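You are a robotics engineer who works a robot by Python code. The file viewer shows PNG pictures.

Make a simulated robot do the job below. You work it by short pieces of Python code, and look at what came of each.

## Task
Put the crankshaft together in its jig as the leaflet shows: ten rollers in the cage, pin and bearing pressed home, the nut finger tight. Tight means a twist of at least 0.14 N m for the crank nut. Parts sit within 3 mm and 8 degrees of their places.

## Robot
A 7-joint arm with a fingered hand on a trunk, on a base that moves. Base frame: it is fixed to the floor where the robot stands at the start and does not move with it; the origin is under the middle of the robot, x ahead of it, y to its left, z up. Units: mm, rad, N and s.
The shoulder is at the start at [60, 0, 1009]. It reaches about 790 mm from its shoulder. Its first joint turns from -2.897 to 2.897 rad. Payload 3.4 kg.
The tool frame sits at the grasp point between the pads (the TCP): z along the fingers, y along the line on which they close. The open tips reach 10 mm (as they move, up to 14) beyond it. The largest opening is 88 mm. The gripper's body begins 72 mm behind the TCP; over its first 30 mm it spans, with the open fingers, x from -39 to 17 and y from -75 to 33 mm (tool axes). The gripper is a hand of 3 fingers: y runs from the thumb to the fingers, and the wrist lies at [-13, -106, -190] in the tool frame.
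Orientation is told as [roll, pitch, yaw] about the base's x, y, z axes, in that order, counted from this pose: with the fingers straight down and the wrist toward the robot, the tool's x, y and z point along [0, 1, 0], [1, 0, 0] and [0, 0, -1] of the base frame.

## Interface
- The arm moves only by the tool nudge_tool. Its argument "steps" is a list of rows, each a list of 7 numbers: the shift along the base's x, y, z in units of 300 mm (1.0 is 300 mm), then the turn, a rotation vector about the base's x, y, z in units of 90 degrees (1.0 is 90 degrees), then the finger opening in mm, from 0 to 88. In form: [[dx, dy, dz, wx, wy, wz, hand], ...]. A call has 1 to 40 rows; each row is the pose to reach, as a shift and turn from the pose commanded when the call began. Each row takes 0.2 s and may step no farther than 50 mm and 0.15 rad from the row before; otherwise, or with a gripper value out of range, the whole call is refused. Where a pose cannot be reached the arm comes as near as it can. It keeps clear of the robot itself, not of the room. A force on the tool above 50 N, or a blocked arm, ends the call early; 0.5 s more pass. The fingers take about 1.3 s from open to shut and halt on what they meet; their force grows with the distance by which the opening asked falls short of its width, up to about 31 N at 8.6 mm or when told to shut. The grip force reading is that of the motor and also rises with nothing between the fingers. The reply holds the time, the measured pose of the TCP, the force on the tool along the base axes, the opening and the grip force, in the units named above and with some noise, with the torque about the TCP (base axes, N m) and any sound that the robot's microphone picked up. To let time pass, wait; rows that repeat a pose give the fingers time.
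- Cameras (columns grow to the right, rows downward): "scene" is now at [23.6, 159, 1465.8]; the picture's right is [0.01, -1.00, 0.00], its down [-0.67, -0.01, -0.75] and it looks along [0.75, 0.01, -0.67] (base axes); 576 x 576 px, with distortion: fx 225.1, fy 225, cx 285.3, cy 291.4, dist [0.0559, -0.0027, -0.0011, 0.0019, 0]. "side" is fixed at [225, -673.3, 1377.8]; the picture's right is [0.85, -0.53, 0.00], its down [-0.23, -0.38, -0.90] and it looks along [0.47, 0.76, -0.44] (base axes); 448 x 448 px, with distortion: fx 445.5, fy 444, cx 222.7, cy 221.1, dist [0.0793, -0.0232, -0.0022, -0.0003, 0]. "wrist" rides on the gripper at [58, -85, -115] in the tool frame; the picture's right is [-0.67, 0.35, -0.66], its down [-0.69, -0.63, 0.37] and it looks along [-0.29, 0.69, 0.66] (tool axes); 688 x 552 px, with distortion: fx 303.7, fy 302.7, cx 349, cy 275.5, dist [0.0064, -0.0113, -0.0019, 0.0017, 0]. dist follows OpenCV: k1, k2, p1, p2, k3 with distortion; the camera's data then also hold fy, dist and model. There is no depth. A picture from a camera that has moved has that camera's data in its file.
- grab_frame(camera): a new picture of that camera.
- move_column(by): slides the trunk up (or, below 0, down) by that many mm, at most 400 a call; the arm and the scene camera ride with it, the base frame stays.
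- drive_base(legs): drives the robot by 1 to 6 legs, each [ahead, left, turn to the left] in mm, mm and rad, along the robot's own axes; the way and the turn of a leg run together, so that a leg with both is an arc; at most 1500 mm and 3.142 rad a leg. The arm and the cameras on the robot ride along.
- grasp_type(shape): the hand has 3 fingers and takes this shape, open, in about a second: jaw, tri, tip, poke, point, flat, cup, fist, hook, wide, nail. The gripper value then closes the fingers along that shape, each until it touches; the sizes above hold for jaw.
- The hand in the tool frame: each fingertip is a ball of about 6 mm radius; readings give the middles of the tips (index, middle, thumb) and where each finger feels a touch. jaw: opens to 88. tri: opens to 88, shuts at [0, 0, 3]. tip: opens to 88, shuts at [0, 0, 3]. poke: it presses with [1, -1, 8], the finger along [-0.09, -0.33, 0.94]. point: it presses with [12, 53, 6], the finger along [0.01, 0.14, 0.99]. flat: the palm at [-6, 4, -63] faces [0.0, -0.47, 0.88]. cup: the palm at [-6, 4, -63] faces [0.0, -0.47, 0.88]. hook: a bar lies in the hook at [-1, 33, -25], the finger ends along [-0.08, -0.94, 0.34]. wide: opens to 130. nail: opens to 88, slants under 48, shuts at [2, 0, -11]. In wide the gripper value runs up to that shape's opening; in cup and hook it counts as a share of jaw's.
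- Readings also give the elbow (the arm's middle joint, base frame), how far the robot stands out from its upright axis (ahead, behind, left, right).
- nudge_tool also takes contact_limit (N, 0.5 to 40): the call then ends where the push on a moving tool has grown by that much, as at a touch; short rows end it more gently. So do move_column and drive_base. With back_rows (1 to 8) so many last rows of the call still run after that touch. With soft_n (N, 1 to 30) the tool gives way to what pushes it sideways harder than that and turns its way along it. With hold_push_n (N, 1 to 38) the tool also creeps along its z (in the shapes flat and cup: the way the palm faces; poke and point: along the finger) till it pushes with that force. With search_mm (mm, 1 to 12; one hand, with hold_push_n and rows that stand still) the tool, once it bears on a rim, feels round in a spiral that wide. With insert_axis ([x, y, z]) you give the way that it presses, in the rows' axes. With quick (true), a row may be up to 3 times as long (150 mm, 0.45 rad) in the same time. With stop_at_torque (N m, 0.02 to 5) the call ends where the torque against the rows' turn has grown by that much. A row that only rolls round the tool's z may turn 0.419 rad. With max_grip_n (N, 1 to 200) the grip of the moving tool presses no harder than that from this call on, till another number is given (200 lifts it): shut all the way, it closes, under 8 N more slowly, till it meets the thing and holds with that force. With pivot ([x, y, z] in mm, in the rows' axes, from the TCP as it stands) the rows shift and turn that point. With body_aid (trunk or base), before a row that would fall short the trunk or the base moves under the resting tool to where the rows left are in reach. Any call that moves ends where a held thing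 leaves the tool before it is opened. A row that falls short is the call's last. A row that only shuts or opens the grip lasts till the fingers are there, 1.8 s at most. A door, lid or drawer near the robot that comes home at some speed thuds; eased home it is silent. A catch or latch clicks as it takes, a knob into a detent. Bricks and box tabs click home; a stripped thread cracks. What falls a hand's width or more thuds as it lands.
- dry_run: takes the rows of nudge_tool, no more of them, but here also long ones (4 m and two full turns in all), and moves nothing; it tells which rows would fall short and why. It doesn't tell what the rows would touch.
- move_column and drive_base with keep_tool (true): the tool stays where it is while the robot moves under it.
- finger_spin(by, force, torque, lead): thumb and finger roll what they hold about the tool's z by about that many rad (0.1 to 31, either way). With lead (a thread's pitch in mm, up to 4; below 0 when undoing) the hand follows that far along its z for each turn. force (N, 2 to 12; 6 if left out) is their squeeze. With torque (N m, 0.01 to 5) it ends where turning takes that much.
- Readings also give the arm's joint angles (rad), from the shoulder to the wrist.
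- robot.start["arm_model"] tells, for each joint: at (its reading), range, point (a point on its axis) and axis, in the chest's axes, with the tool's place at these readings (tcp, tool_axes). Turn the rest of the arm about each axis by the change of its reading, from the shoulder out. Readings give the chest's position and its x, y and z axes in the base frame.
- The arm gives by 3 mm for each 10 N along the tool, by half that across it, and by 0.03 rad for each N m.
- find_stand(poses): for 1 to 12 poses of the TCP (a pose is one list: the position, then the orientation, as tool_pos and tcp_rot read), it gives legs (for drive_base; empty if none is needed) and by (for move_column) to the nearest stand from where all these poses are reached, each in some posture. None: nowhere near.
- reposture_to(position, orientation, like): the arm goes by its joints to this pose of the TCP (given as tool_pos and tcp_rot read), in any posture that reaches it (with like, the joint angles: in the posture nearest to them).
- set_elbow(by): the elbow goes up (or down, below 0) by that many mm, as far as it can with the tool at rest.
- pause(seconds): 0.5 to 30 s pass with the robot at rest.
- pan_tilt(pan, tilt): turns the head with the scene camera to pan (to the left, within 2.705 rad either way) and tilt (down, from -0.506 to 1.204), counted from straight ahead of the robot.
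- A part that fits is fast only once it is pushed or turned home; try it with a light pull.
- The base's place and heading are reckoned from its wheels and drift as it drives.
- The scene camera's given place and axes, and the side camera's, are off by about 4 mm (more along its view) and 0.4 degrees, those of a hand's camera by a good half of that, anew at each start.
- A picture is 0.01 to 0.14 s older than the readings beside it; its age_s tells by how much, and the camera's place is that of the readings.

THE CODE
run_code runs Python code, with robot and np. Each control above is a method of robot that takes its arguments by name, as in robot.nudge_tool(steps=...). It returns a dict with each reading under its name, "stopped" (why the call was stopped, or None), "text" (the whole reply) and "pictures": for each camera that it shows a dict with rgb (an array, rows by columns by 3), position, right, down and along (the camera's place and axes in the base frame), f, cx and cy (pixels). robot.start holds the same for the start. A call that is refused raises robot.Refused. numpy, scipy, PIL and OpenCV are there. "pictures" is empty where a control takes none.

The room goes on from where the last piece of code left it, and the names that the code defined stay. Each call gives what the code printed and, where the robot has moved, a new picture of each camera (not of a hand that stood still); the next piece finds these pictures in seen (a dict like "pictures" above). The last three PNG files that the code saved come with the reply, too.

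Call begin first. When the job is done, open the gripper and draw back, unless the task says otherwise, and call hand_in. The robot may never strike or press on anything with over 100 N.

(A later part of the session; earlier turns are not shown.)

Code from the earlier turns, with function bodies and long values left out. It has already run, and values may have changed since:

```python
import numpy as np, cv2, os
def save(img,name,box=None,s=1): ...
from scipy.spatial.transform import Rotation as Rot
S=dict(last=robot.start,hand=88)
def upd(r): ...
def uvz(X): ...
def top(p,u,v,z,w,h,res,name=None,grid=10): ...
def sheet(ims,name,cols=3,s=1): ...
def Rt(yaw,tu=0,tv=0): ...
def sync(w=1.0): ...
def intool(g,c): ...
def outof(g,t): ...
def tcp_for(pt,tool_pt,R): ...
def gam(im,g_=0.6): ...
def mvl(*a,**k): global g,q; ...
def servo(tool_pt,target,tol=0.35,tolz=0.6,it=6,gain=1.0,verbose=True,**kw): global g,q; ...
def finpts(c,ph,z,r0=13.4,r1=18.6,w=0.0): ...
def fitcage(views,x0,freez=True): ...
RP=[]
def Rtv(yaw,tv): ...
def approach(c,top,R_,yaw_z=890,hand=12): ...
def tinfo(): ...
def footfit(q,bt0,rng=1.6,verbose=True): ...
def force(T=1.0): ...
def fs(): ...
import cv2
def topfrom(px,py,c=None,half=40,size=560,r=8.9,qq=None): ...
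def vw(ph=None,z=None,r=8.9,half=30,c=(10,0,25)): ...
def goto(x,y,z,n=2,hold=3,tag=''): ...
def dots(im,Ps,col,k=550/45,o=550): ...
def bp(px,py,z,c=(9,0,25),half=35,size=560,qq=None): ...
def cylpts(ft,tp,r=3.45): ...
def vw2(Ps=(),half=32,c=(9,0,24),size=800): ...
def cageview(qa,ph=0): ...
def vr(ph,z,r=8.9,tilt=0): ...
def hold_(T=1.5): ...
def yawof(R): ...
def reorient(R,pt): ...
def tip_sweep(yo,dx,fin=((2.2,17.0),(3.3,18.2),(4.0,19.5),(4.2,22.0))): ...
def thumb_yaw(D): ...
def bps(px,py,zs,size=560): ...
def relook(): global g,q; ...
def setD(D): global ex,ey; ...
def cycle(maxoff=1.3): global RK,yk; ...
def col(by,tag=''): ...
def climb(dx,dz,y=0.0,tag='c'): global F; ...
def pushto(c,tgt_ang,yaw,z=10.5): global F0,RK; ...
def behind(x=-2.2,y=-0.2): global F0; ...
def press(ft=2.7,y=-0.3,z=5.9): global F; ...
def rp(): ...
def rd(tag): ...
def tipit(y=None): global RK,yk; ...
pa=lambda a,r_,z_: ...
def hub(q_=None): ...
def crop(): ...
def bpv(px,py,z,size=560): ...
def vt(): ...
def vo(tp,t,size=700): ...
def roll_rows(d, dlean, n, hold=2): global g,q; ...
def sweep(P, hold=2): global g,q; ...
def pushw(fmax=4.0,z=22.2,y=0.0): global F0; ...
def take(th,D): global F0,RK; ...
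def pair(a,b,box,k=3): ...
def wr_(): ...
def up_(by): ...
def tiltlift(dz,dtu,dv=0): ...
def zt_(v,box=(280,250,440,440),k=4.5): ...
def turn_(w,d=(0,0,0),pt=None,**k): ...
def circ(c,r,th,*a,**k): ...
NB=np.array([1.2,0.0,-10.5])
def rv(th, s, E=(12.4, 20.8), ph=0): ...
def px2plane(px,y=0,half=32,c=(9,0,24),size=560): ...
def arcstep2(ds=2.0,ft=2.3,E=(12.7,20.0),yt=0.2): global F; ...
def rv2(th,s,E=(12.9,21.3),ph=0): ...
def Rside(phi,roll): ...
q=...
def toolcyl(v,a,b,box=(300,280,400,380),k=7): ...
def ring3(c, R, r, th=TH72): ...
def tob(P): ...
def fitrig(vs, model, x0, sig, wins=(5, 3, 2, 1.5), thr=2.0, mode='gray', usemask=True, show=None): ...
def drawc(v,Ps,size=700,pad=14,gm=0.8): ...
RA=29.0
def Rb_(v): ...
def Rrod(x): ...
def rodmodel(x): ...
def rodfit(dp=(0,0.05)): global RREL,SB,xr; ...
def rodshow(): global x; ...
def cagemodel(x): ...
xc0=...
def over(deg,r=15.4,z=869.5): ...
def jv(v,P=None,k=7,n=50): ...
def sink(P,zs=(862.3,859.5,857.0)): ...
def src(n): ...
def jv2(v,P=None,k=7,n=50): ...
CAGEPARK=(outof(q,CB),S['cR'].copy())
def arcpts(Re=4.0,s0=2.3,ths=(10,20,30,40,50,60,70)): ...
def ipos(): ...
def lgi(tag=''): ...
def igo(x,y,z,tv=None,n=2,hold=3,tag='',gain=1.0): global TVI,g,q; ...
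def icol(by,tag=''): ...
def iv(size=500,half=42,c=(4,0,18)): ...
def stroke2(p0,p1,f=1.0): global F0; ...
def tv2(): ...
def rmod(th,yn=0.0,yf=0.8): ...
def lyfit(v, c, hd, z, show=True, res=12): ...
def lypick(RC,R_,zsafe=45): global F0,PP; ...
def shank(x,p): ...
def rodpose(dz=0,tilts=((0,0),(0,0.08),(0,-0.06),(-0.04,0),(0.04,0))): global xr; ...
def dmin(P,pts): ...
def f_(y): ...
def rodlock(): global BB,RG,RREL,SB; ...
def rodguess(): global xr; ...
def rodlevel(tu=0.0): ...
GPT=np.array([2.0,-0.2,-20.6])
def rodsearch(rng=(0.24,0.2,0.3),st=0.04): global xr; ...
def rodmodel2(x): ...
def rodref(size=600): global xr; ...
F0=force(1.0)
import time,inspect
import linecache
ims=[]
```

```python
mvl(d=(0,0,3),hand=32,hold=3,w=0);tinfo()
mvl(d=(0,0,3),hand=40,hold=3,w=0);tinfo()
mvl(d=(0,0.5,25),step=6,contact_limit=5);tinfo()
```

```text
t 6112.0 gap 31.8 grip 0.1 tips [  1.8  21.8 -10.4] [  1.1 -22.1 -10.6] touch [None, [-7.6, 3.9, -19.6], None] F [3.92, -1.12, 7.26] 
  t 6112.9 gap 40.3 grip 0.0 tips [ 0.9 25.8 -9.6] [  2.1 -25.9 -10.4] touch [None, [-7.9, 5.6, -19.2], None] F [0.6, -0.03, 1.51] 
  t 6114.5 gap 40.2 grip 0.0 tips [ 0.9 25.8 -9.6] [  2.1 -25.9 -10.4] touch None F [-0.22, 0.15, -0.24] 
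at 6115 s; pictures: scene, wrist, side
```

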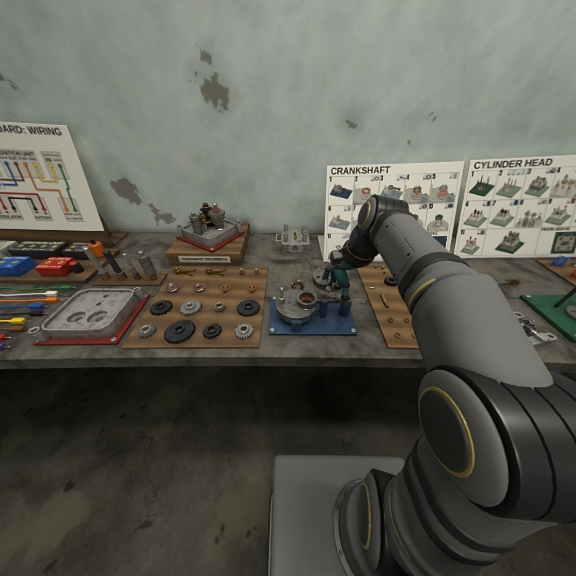

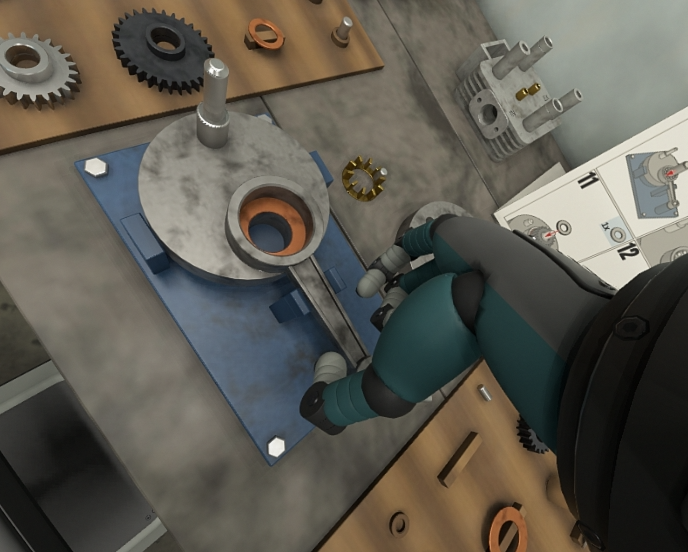

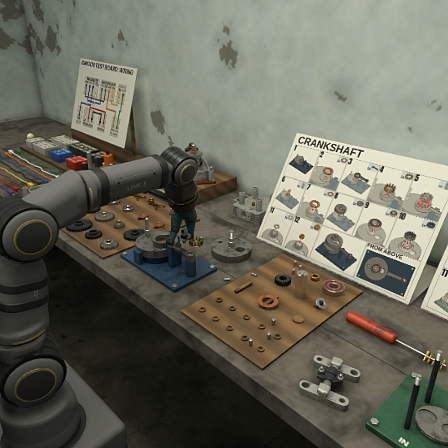

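```python
mvl(d=(0,0,25),step=10)
r=upd(robot.move_column(by=90.0,keep_tool=True));sync();print(r['stopped'],r['joints'] if 'joints' in r else [k for k in r])
R_=Rt(0,0,0);mvl((700,15,930),R_);qA=q;mvl((660,-10,920));qB=q
x=fitrig([qA,qB],rodmodel,[635,39.7,859.9,0,0,-0.01,0.1],[1.5,1.5,1.5,0.03,0.02,0.03,0.1]);R=Rrod(x);print(x.round(3),fitrig.info,'big top',x[:3]+R@[0,RA,7.55],'small top',x[:3]+R@[0,RA-100,7.55]);RODC=np.r_[(x[:3]+R@[0,RA,7.55])[:2],867.4]
mvl((810,35,915),hand=44);qK=q;mvl((775,25,910));qK2=q;print(qK['nin'],qK2['nin'],qK['sig'],qK2['sig'])
sheet([gam(top(qA,635,69,867.4,60,60,10,grid=5),0.8),gam(top(qK,752,85,812,60,60,10,grid=5),0.7),gam(top(qK2,752,85,812,60,60,10,grid=5),0.7)],'a.png',cols=3)
```

```text
None ['stopped', 'text', 'clock', 'tool_pos', 'tcp_rot', 'ft_force', 'ft_torque', 'finger_gap', 'grip_force', 'shape', 'fingertips', 'joint angles', 'elbow', 'trunk travel left (down, up)', 'robot x, y, heading', 'stands out', 'chest position', 'chest axes', 'head pan, tilt', 'stops so far', 'pictures']
[634.7   40.13 859.98   0.    -0.01  -0.02  -0.09] (282, 0.20908426381558493) big top [635.13  69.09 867.65] small top [633.45 -30.9  867.22]
242 324 0.0874689406371876 0.07497509730269857
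at 6123 s; pictures: scene, wrist, side, a.png
```

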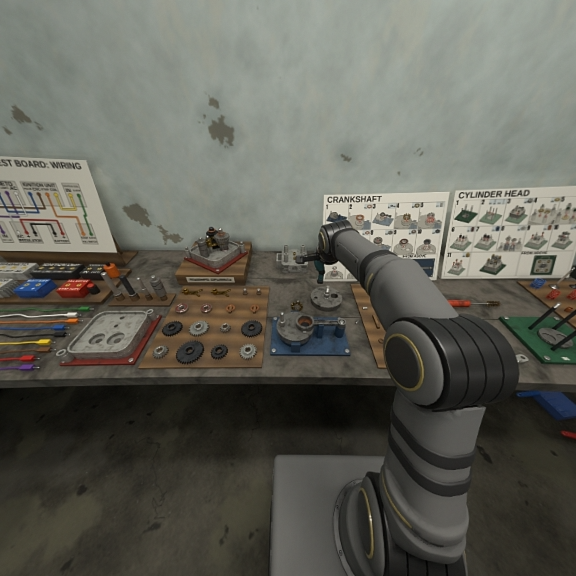

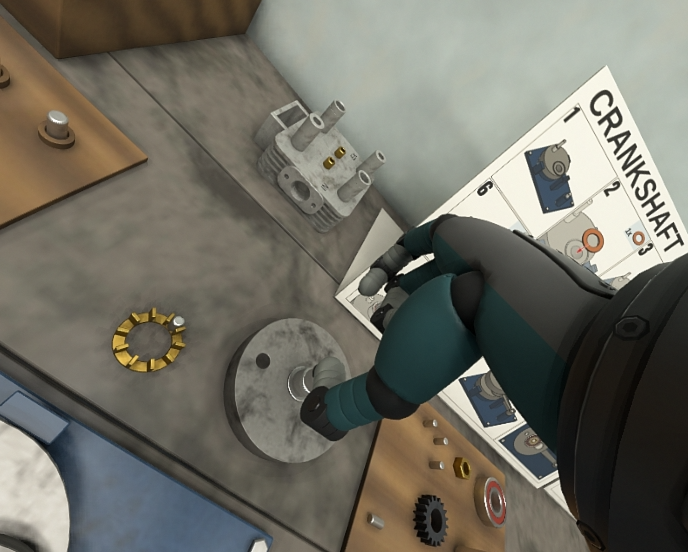

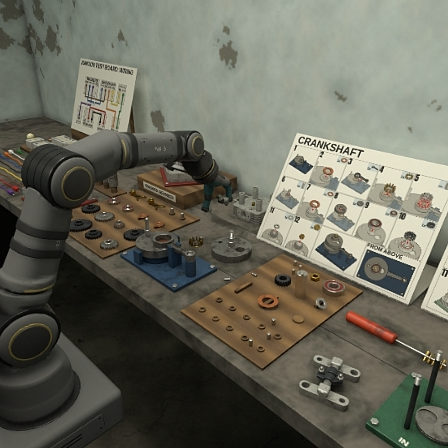

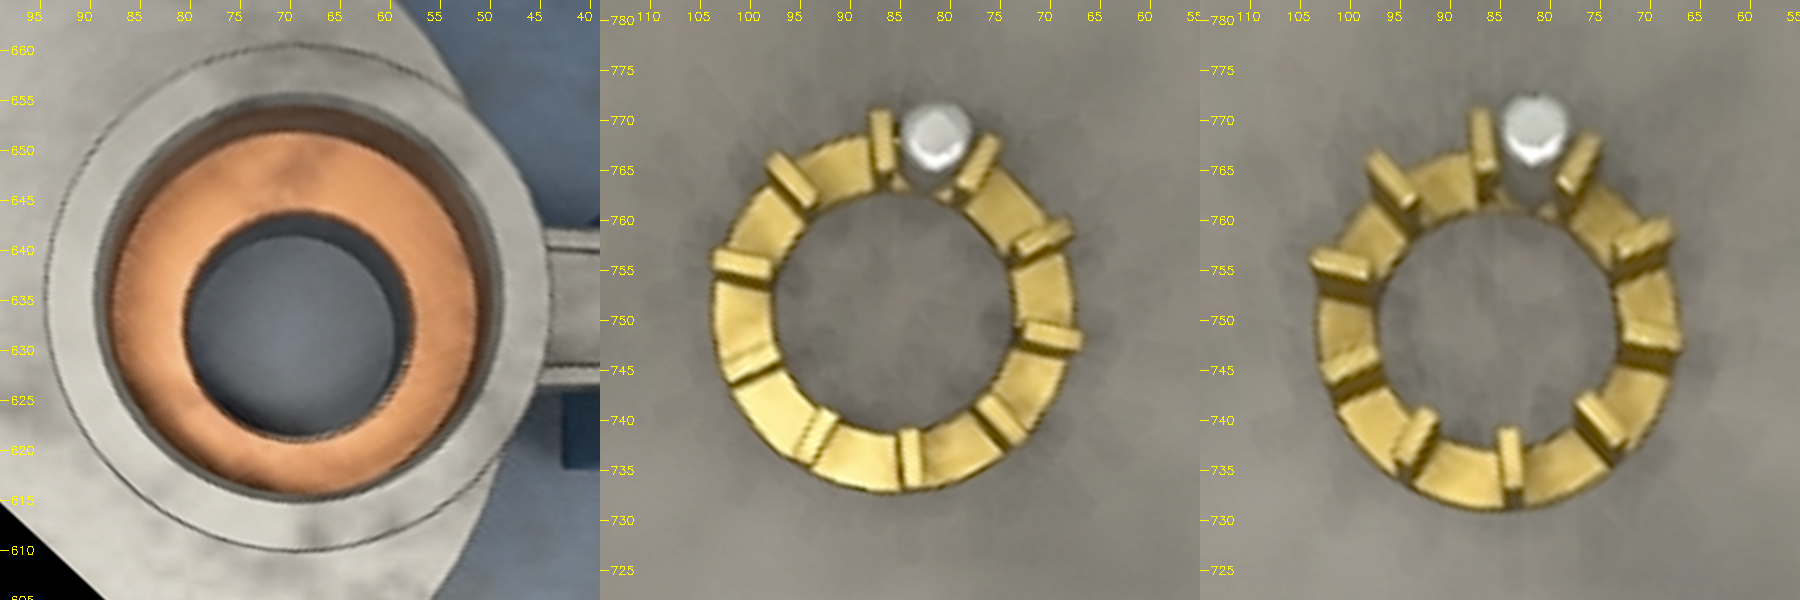

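```python
CGn=fitcage([qK,qK2],[752,85,np.radians(5),811.9],freez=True);print(CGn,np.degrees(CGn[2]))
import io,contextlib
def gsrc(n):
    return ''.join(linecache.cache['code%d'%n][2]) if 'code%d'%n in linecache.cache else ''
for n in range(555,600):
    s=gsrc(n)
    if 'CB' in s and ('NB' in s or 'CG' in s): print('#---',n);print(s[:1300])
```

```text
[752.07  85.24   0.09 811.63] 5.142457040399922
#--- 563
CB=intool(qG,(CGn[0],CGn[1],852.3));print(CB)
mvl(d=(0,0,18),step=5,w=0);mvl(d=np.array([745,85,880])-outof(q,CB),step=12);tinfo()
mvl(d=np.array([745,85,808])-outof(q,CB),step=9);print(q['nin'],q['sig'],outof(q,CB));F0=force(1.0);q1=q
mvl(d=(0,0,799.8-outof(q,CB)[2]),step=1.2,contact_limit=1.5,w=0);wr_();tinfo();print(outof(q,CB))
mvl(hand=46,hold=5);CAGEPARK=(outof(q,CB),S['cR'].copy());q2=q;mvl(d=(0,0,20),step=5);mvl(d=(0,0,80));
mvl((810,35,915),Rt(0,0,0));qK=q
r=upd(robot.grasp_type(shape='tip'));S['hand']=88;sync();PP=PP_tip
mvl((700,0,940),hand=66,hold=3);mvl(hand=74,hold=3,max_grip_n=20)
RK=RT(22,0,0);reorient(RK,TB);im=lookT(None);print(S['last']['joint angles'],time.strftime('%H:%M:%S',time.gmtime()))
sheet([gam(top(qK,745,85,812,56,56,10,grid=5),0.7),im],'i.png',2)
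at 6123 s; pictures: none, as the robot has not moved
```

```python
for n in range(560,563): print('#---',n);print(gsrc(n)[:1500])
print(CAGEPARK[0],np.degrees(Rot.from_matrix(CAGEPARK[1]@Rt(0,0,0).T).as_rotvec()))
```

```text
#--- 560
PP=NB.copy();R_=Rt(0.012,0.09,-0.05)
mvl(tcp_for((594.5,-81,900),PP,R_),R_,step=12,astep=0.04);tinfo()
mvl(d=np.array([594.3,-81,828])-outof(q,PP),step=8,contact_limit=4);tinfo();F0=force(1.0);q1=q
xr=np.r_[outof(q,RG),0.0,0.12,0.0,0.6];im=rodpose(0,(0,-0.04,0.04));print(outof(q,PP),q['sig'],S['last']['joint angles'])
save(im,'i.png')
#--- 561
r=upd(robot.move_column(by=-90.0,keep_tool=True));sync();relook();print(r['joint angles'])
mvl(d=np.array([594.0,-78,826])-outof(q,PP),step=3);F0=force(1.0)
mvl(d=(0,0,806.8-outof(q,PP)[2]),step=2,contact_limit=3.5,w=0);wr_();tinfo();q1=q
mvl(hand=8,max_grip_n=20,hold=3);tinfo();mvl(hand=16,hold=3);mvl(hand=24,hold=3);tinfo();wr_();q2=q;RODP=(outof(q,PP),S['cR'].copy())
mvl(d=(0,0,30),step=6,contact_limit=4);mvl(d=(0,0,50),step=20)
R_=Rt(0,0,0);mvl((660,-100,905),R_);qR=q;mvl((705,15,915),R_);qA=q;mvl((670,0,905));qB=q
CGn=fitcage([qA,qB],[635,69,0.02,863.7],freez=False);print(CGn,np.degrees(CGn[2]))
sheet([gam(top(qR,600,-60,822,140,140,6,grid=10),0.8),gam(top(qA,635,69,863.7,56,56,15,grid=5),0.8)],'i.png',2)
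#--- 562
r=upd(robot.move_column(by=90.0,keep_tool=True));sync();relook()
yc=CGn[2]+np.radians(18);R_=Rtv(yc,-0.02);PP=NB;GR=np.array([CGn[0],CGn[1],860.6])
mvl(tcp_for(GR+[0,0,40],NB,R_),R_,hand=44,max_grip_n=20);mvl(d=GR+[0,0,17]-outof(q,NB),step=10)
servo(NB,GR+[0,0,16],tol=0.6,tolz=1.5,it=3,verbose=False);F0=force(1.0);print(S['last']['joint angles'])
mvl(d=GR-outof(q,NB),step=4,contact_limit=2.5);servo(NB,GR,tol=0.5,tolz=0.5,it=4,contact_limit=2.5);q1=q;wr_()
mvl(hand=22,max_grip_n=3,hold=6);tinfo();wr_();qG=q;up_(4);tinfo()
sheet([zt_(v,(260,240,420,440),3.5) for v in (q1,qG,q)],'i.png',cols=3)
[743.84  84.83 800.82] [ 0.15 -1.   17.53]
at 6123 s; pictures: none, as the robot has not moved
```

```python
yc=CGn[2]+np.radians(18);R_=Rtv(yc,-0.02);PP=NB;GR=np.array([CGn[0],CGn[1],809.7])
mvl(tcp_for(GR+[0,0,75],NB,R_),R_,hand=42,max_grip_n=20);mvl(d=GR+[0,0,19]-outof(q,NB),step=10)
servo(NB,GR+[0,0,18],tol=0.5,tolz=1.5,it=3,verbose=False);F0=force(1.0);print(q['nin'],q['sig'])
mvl(d=GR-outof(q,NB),step=4,contact_limit=2.5);servo(NB,GR,tol=0.5,tolz=0.5,it=4,contact_limit=2.5);q1=q;wr_()
mvl(hand=20,max_grip_n=3,hold=6);tinfo();wr_();qG=q;up_(5);tinfo()
sheet([zt_(v,(260,240,420,440),3.5) for v in (q1,qG,q)],'a.png',cols=3)
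```

```text
139 0.058768135817774084
  err [-1.08 -0.75  0.98] sig 0.07
  err [ 0.35  0.4  -0.81] sig 0.06
  err [ 0.47 -0.07  0.59] sig 0.07
  err [-0.41  0.42 -0.03] sig 0.06
  err [-0.27 -0.05  0.36] sig 0.06
F [-0.1  0.1  0.4] T [0.03, -0.03, -0.04] p [752.35  85.32 809.35] tips [0.2, 27.2, -10.0] [0.2, -28.3, -11.1]
  t 6136.7 gap 25.1 grip 2.9 tips [  2.2  16.8 -10. ] [  0.5 -22.  -11.4] touch [[1.3, 15.3, -9.1], None, [1.3, -19.4, -9.9]] F [-0.13, -0.11, 0.05] 
F [ 0.2 -0.2 -0.3] T [0.01, 0.01, -0.03] p [752.38  85.35 809.28] tips [2.2, 16.8, -10.0] [0.5, -22.0, -11.4]
F [ 0.1  0.1 -0.4] T [0.02, 0.03, -0.02] p [752.09  85.32 814.58] tips [2.2, 16.8, -10.0] [0.5, -22.0, -11.4]
  t 6138.9 gap 25.1 grip 2.7 tips [  2.2  16.8 -10. ] [  0.5 -22.  -11.4] touch [[1.4, 14.9, -9.0], None, [1.0, -19.5, -9.7]] F [0.04, 0.08, -0.35]
at 6139 s; pictures: scene, wrist, side, a.png
```

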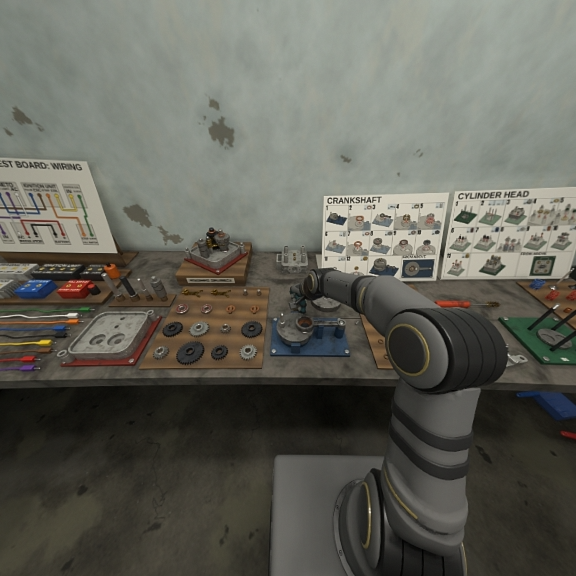

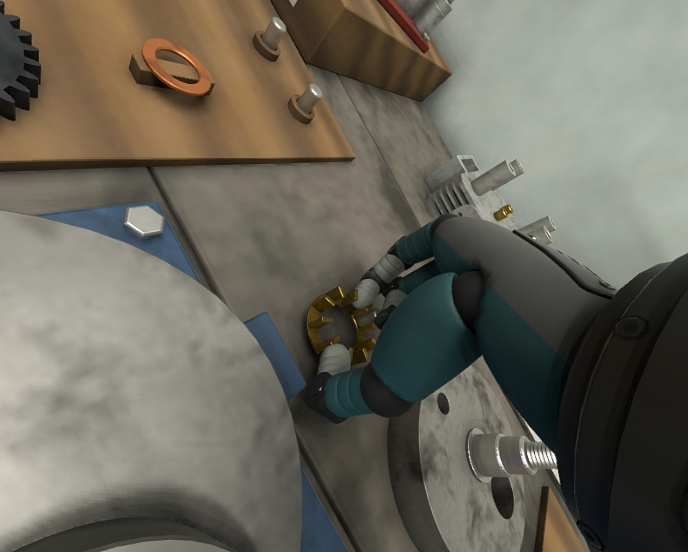

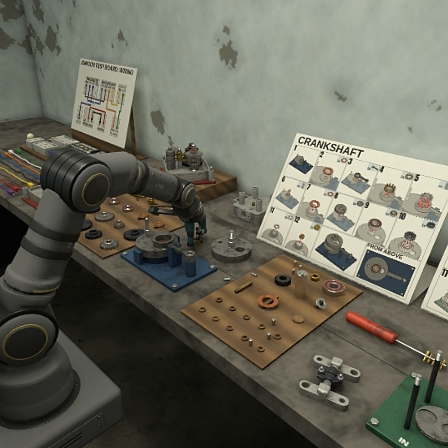

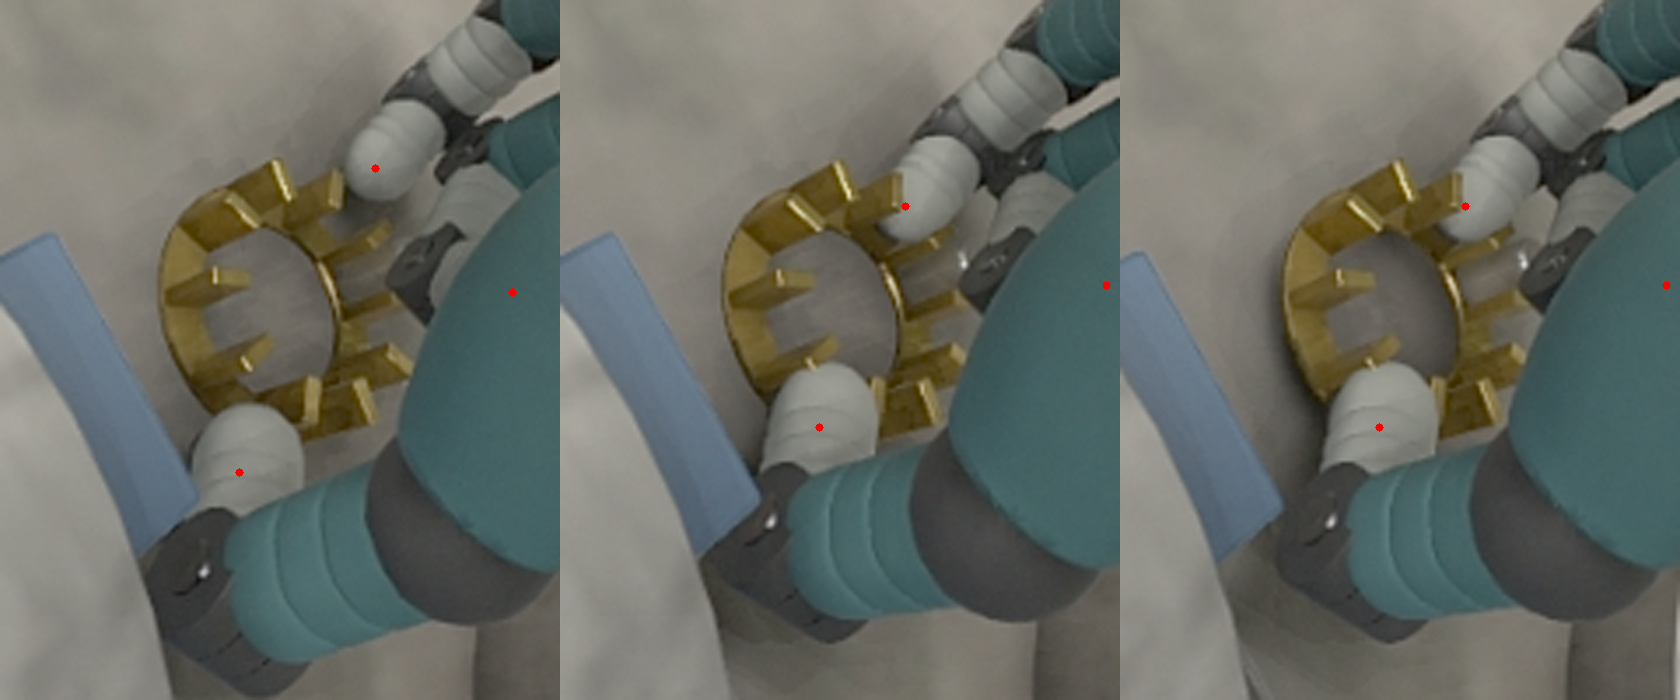

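```python
CB=intool(qG,(CGn[0],CGn[1],800.2));print(CB)
R_=Rtv(np.radians(18),-0.02)
mvl(d=(0,0,78),step=8,w=0);mvl(tcp_for(RODC+[0,0,14],CB,R_),R_,step=10,astep=0.04);servo(CB,RODC+[0,0,6],tol=0.6,tolz=1.0,it=3,step=4);tinfo()
xc=fitrig(q,cagemodel,np.r_[outof(q,CB),0,0,xc0[5:]],[0.7,0.7,0.7,0.06,0.06,0.03,0.03],mode='blue',usemask=False,wins=(3,2,1.5));print(xc,fitrig.info,intool(q,xc[:3]))
P=finpts(outof(q,CB)[:2],0.0,outof(q,CB)[2]+11.4);P=np.array([uvz(p) for p in P.reshape(-1,3)])
save(drawc(q,[m[0] for m in cagemodel(xc)]+[P,ring3(RODC,np.eye(3),20.5)],size=900),'a.png')
```

```text
[ 1.26 -0.52 -1.43]
  err [ 0.11  0.08 -8.22] sig 0.05
  err [ 0.07 -0.2  -1.38] sig 0.05
  err [0.62 0.25 0.93] sig 0.05
  err [-0.07  0.25 -0.28] sig 0.05
  t 6147.1 gap 24.9 grip 3.2 tips [  2.2  16.8 -10. ] [  1.  -20.8 -11.9] touch [[1.6, 15.5, -8.9], None, [0.7, -18.2, -10.1]] F [0.04, 0.14, -0.13] 
[635.07  68.59 874.65  -0.03  -0.03  19.47  12.22] (44, 0.38982894106399835) [ 1.06 -0.69 -2.41]
at 6147 s; pictures: scene, wrist, side, a.png
```

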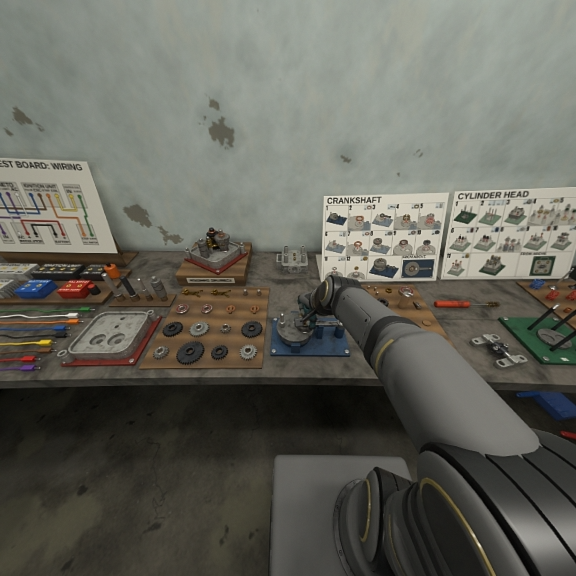

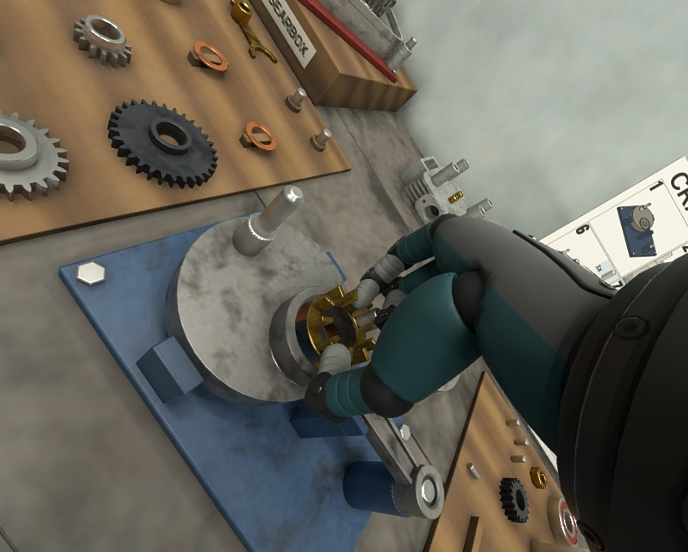

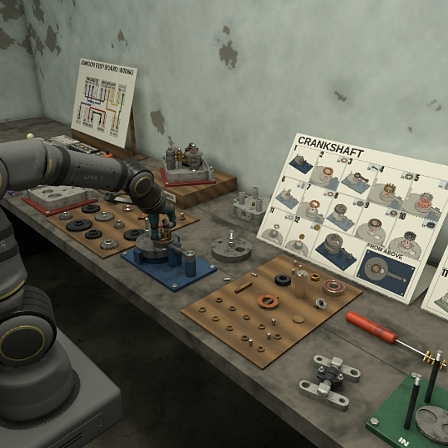

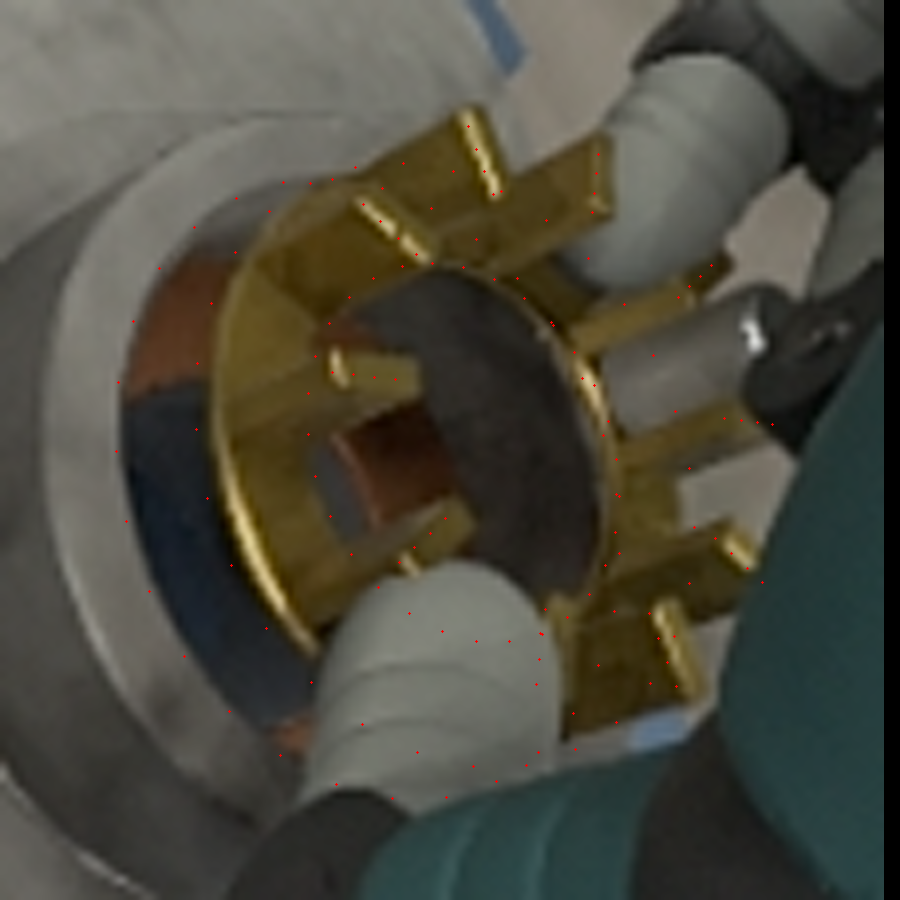

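```python
CB=np.array([1.2,-0.1,-1.7]);PP=CB;servo(CB,RODC+[0,0,3],tol=0.4,tolz=0.8,it=4,step=2);F0=force(1.0);ims=[]
for z in (866.8,864.8,863.4,862.5):
    up_(z-outof(q,CB)[2]);tinfo()
    if (fs()-F0)[2]>1.2: break
save(zt_(q,(260,250,420,420),5),'a.png')
```

```text
err [-0.47  0.18 -3.56] sig 0.05
  err [-0.21  0.04  0.04] sig 0.05
F [-0.1 -0.3  0.2] T [-0.01, 0.0, 0.0] p [635.49  69.31 866.89] tips [2.2, 16.8, -10.0] [1.0, -20.8, -11.9]
  t 6150.4 gap 24.9 grip 2.3 tips [  2.2  16.8 -10. ] [  1.  -20.8 -11.9] touch [[0.9, 15.3, -9.1], None, [0.7, -18.9, -10.1]] F [-0.11, -0.07, -0.01] 
F [-0.3 -0.9  0.6] T [0.0, 0.03, -0.01] p [635.86  69.78 864.9 ] tips [2.2, 16.8, -10.0] [1.0, -20.8, -11.9]
  t 6151.8 gap 24.9 grip 3.2 tips [  2.2  16.8 -10. ] [  1.  -20.8 -11.9] touch [[1.5, 15.0, -8.7], None, [0.8, -18.3, -8.7]] F [-0.29, -0.7, 0.34] 
F [0.5 0.7 2.4] T [-0.02, 0.02, 0.0] p [635.32  69.46 864.4 ] tips [2.2, 16.8, -10.0] [1.1, -21.1, -11.7]
  t 6153.1 gap 24.9 grip 2.9 tips [  2.2  16.8 -10. ] [  1.1 -21.1 -11.7] touch [[1.3, 14.8, -8.0], None, [1.6, -20.1, -8.8]] F [0.47, 0.86, 2.21]
at 6153 s; pictures: scene, wrist, side, a.png
```

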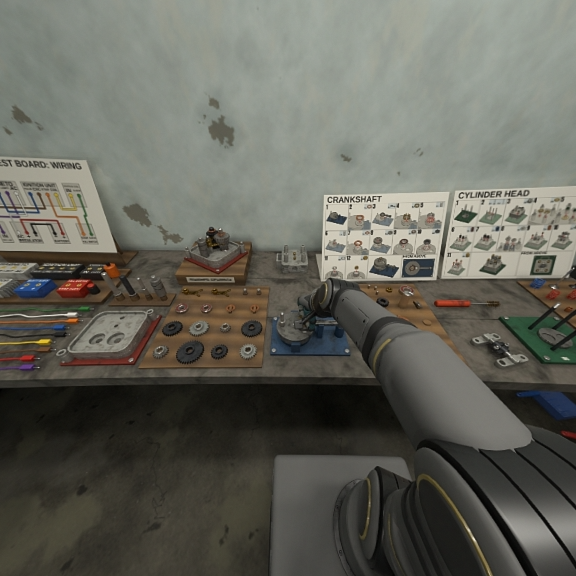

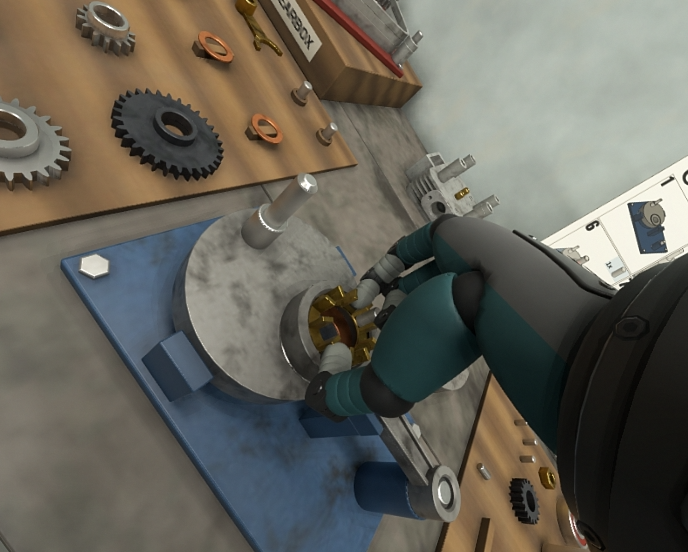

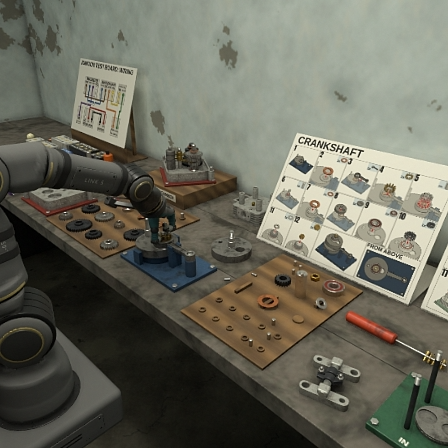

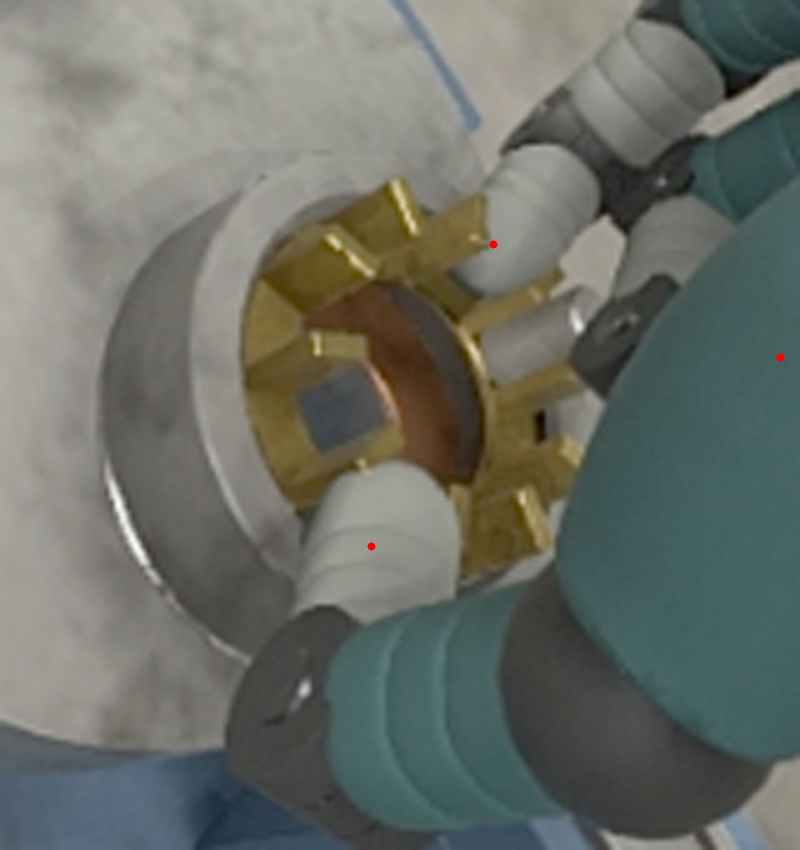

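```python
up_(0.8);mvl(hand=46,hold=5);q1=q;tinfo();mvl(d=(0,0,20),step=5);R_=Rt(0,0,0);mvl((705,15,915),R_);qA=q;mvl((670,0,905));qB=q
CG=fitcage([qA,qB],[RODC[0],RODC[1],0.0,863.7],freez=True);print(CG,np.degrees(CG[2]))
sheet([gam(top(qA,635,69,863.7,56,56,12,grid=5),0.8),gam(top(qB,635,69,863.7,56,56,12,grid=5),0.8)],'a.png',cols=2);save(zt_(q1,(260,250,420,420),4),'b.png')
```

```text
F [0.3 0.4 2.4] T [0.03, 0.04, -0.01] p [635.29  69.43 864.38] tips [2.2, 16.8, -10.0] [1.1, -21.1, -11.7]
  t 6156.4 gap 47.0 grip 0.2 tips [-0.2 28.5 -9.8] [  0.  -30.5 -10.9] touch None F [-0.27, 0.04, 1.2] 
[635.67  69.42   0.01 863.68] 0.7837109352797303
at 6160 s; pictures: scene, wrist, side, a.png, b.png
```

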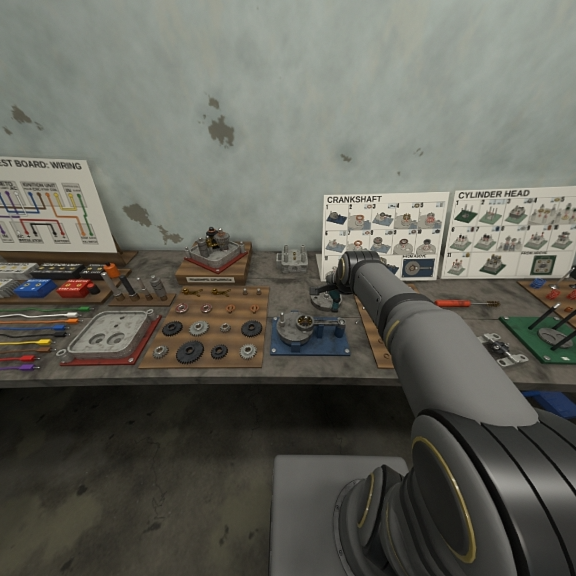

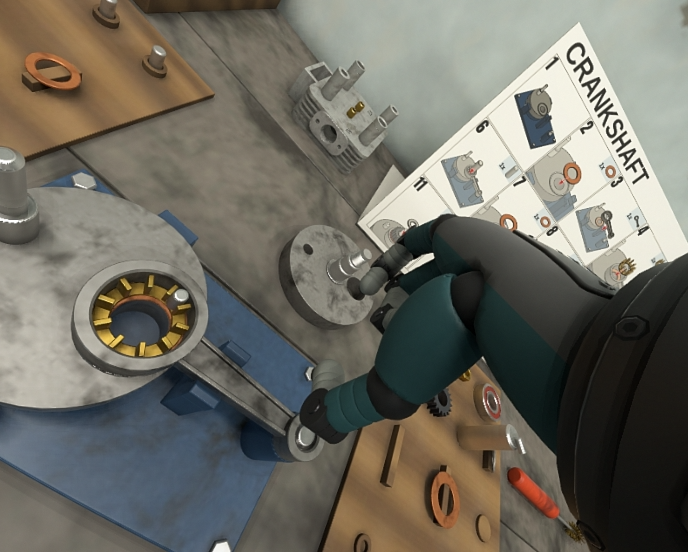

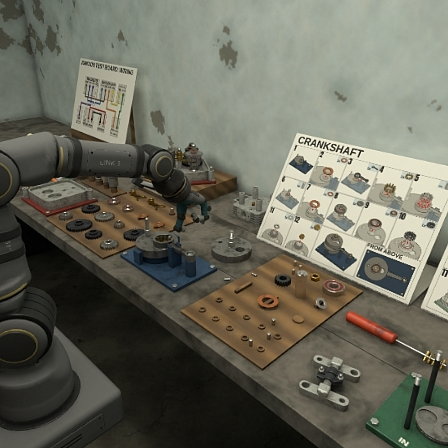

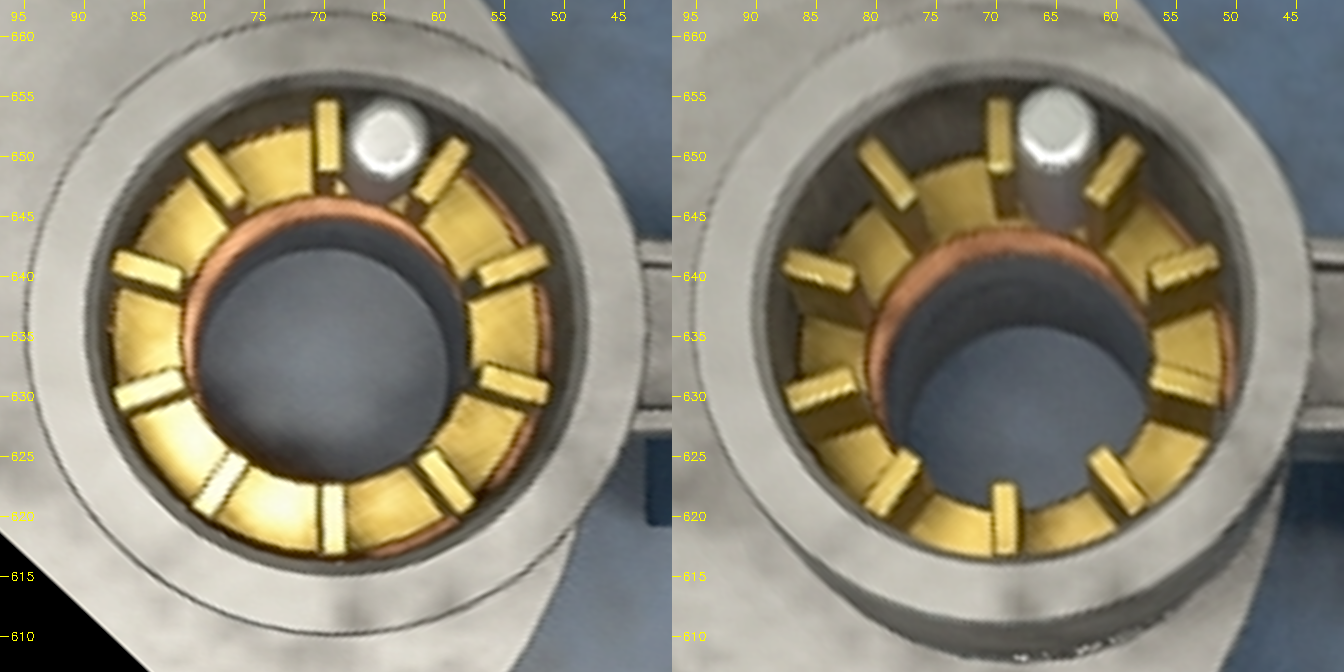

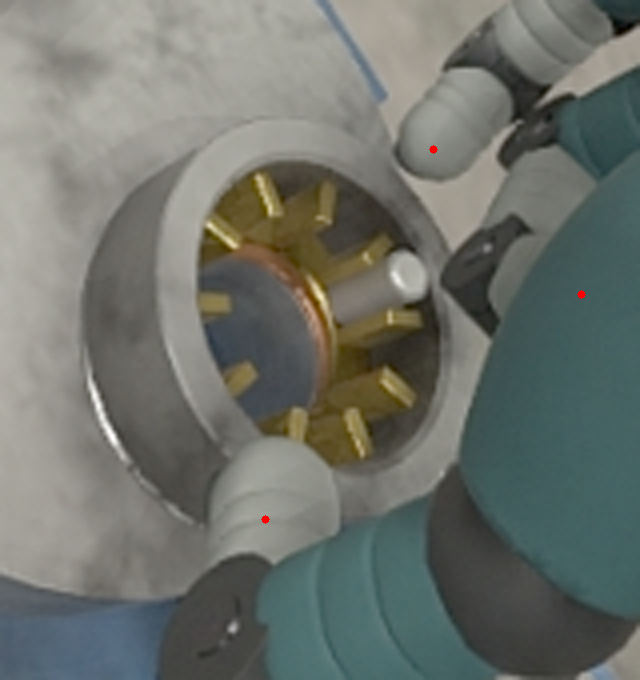

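```python
TOP2=np.array([1.5,-0.6,-10.2])
def pickup(c,yaw,top_=None):
    global qP,BT0
    top_=TOP2 if top_ is None else top_
    t=approach(c,top_,Rt(yaw,0,-0.02));a=q
    mvl(hand=0,max_grip_n=3.0,hold=6);tinfo();qP=q;BT0=intool(q,(c[0],c[1],805.8));print('foot0',BT0)
    mvl(d=(0,0,12),step=4);tinfo()
    return [zt_(v,(300,270,420,390),4) for v in (a,qP,q)]
t0=time.time()
ims=pickup(RP[4],0.0);print(time.time()-t0)
sheet(ims,'a.png',3)
```

```text
pick err [-0.1   0.02  0.25] top in tool [  1.52  -0.7  -10.45] sig 0.11
  t 6170.4 gap 2.2 grip 3.4 tips [  4.3   6.5 -10. ] [  2.2  -8.7 -10.9] touch [[1.8, 2.7, -8.7], None, [0.6, -4.0, -9.6]] F [0.17, 0.04, 0.12] 
foot0 [ 1.49 -0.86  3.55]
  t 6171.5 gap 2.5 grip 3.2 tips [ 3.5  6.7 -9.5] [  3.3  -8.3 -12.1] touch [[1.9, 3.5, -8.9], None, [1.8, -3.5, -8.7]] F [0.37, 0.12, 0.2] 
20.214821338653564
at 6172 s; pictures: scene, wrist, side, a.png
```

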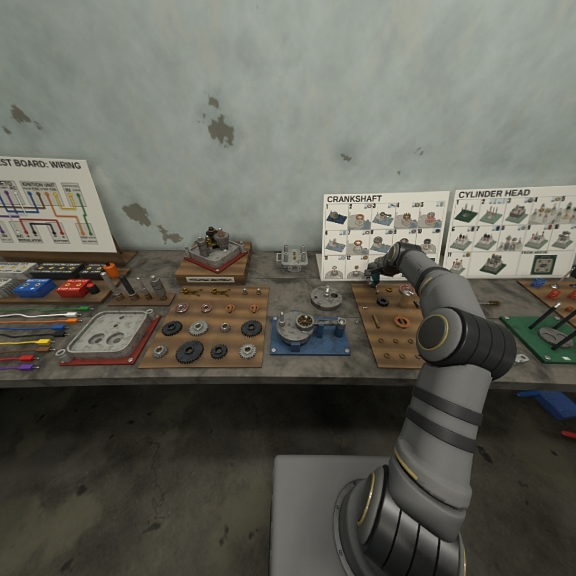

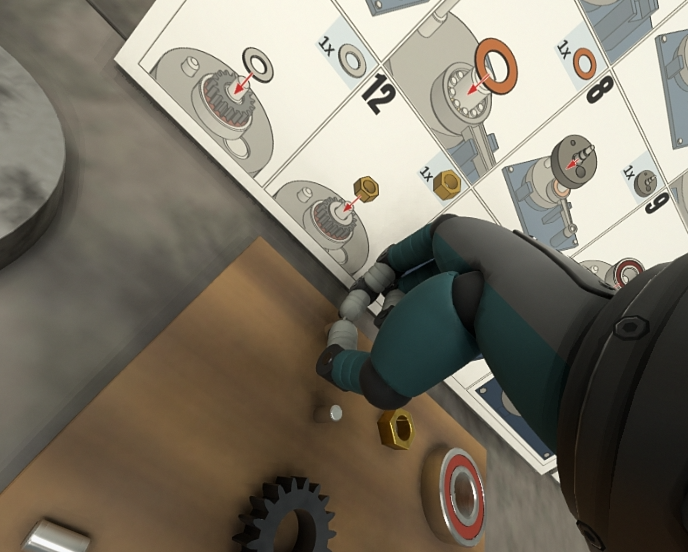

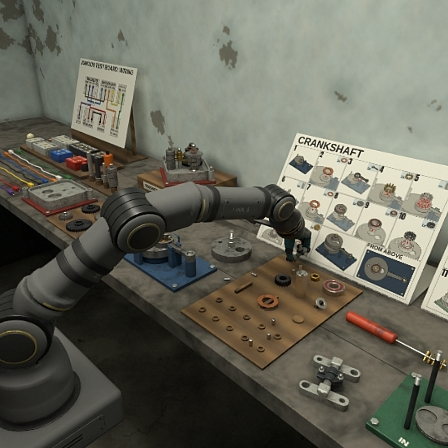

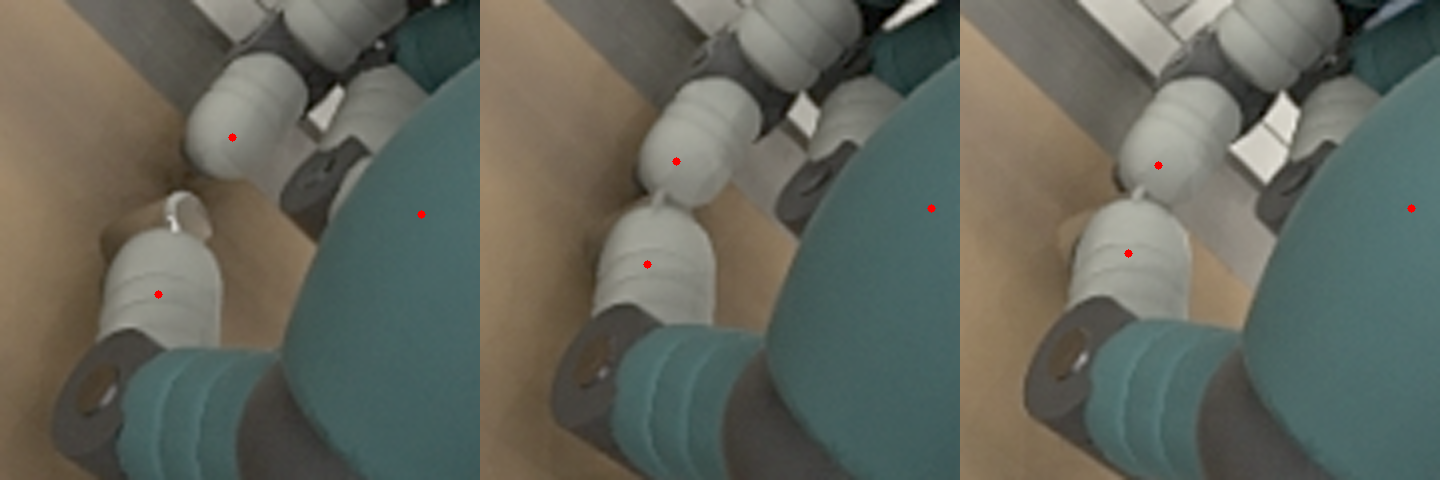

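```python
def tocheck():
    mvl(d=(0,0,895-uvz(S['cp'])[2]),step=14)
    mvl((720,40,895),Rt(0,0,0),step=25);tinfo()
tocheck();a=q
bt=footfit(a,np.array([1.6,0,BT0[2]]),rng=2.0)
sheet([cv2.resize(gam(a['rgb'][300:360,310:370],0.8),None,fx=12,fy=12,interpolation=cv2.INTER_CUBIC),toolcyl(a,bt,[1.8,0,bt[2]-13.9],(310,300,370,360),12)],'a.png',2)
```

```text
t 6176.3 gap 2.5 grip 2.8 tips [  2.8   5.9 -10.3] [  3.3  -8.3 -12.1] touch [[3.1, 1.4, -8.5], None, [1.6, -3.1, -8.6]] F [-0.52, 0.1, -0.32] 
  foot [ 2.87 -1.4   3.55] score 20.6 med 11.4
at 6176 s; pictures: scene, wrist, side, a.png
```

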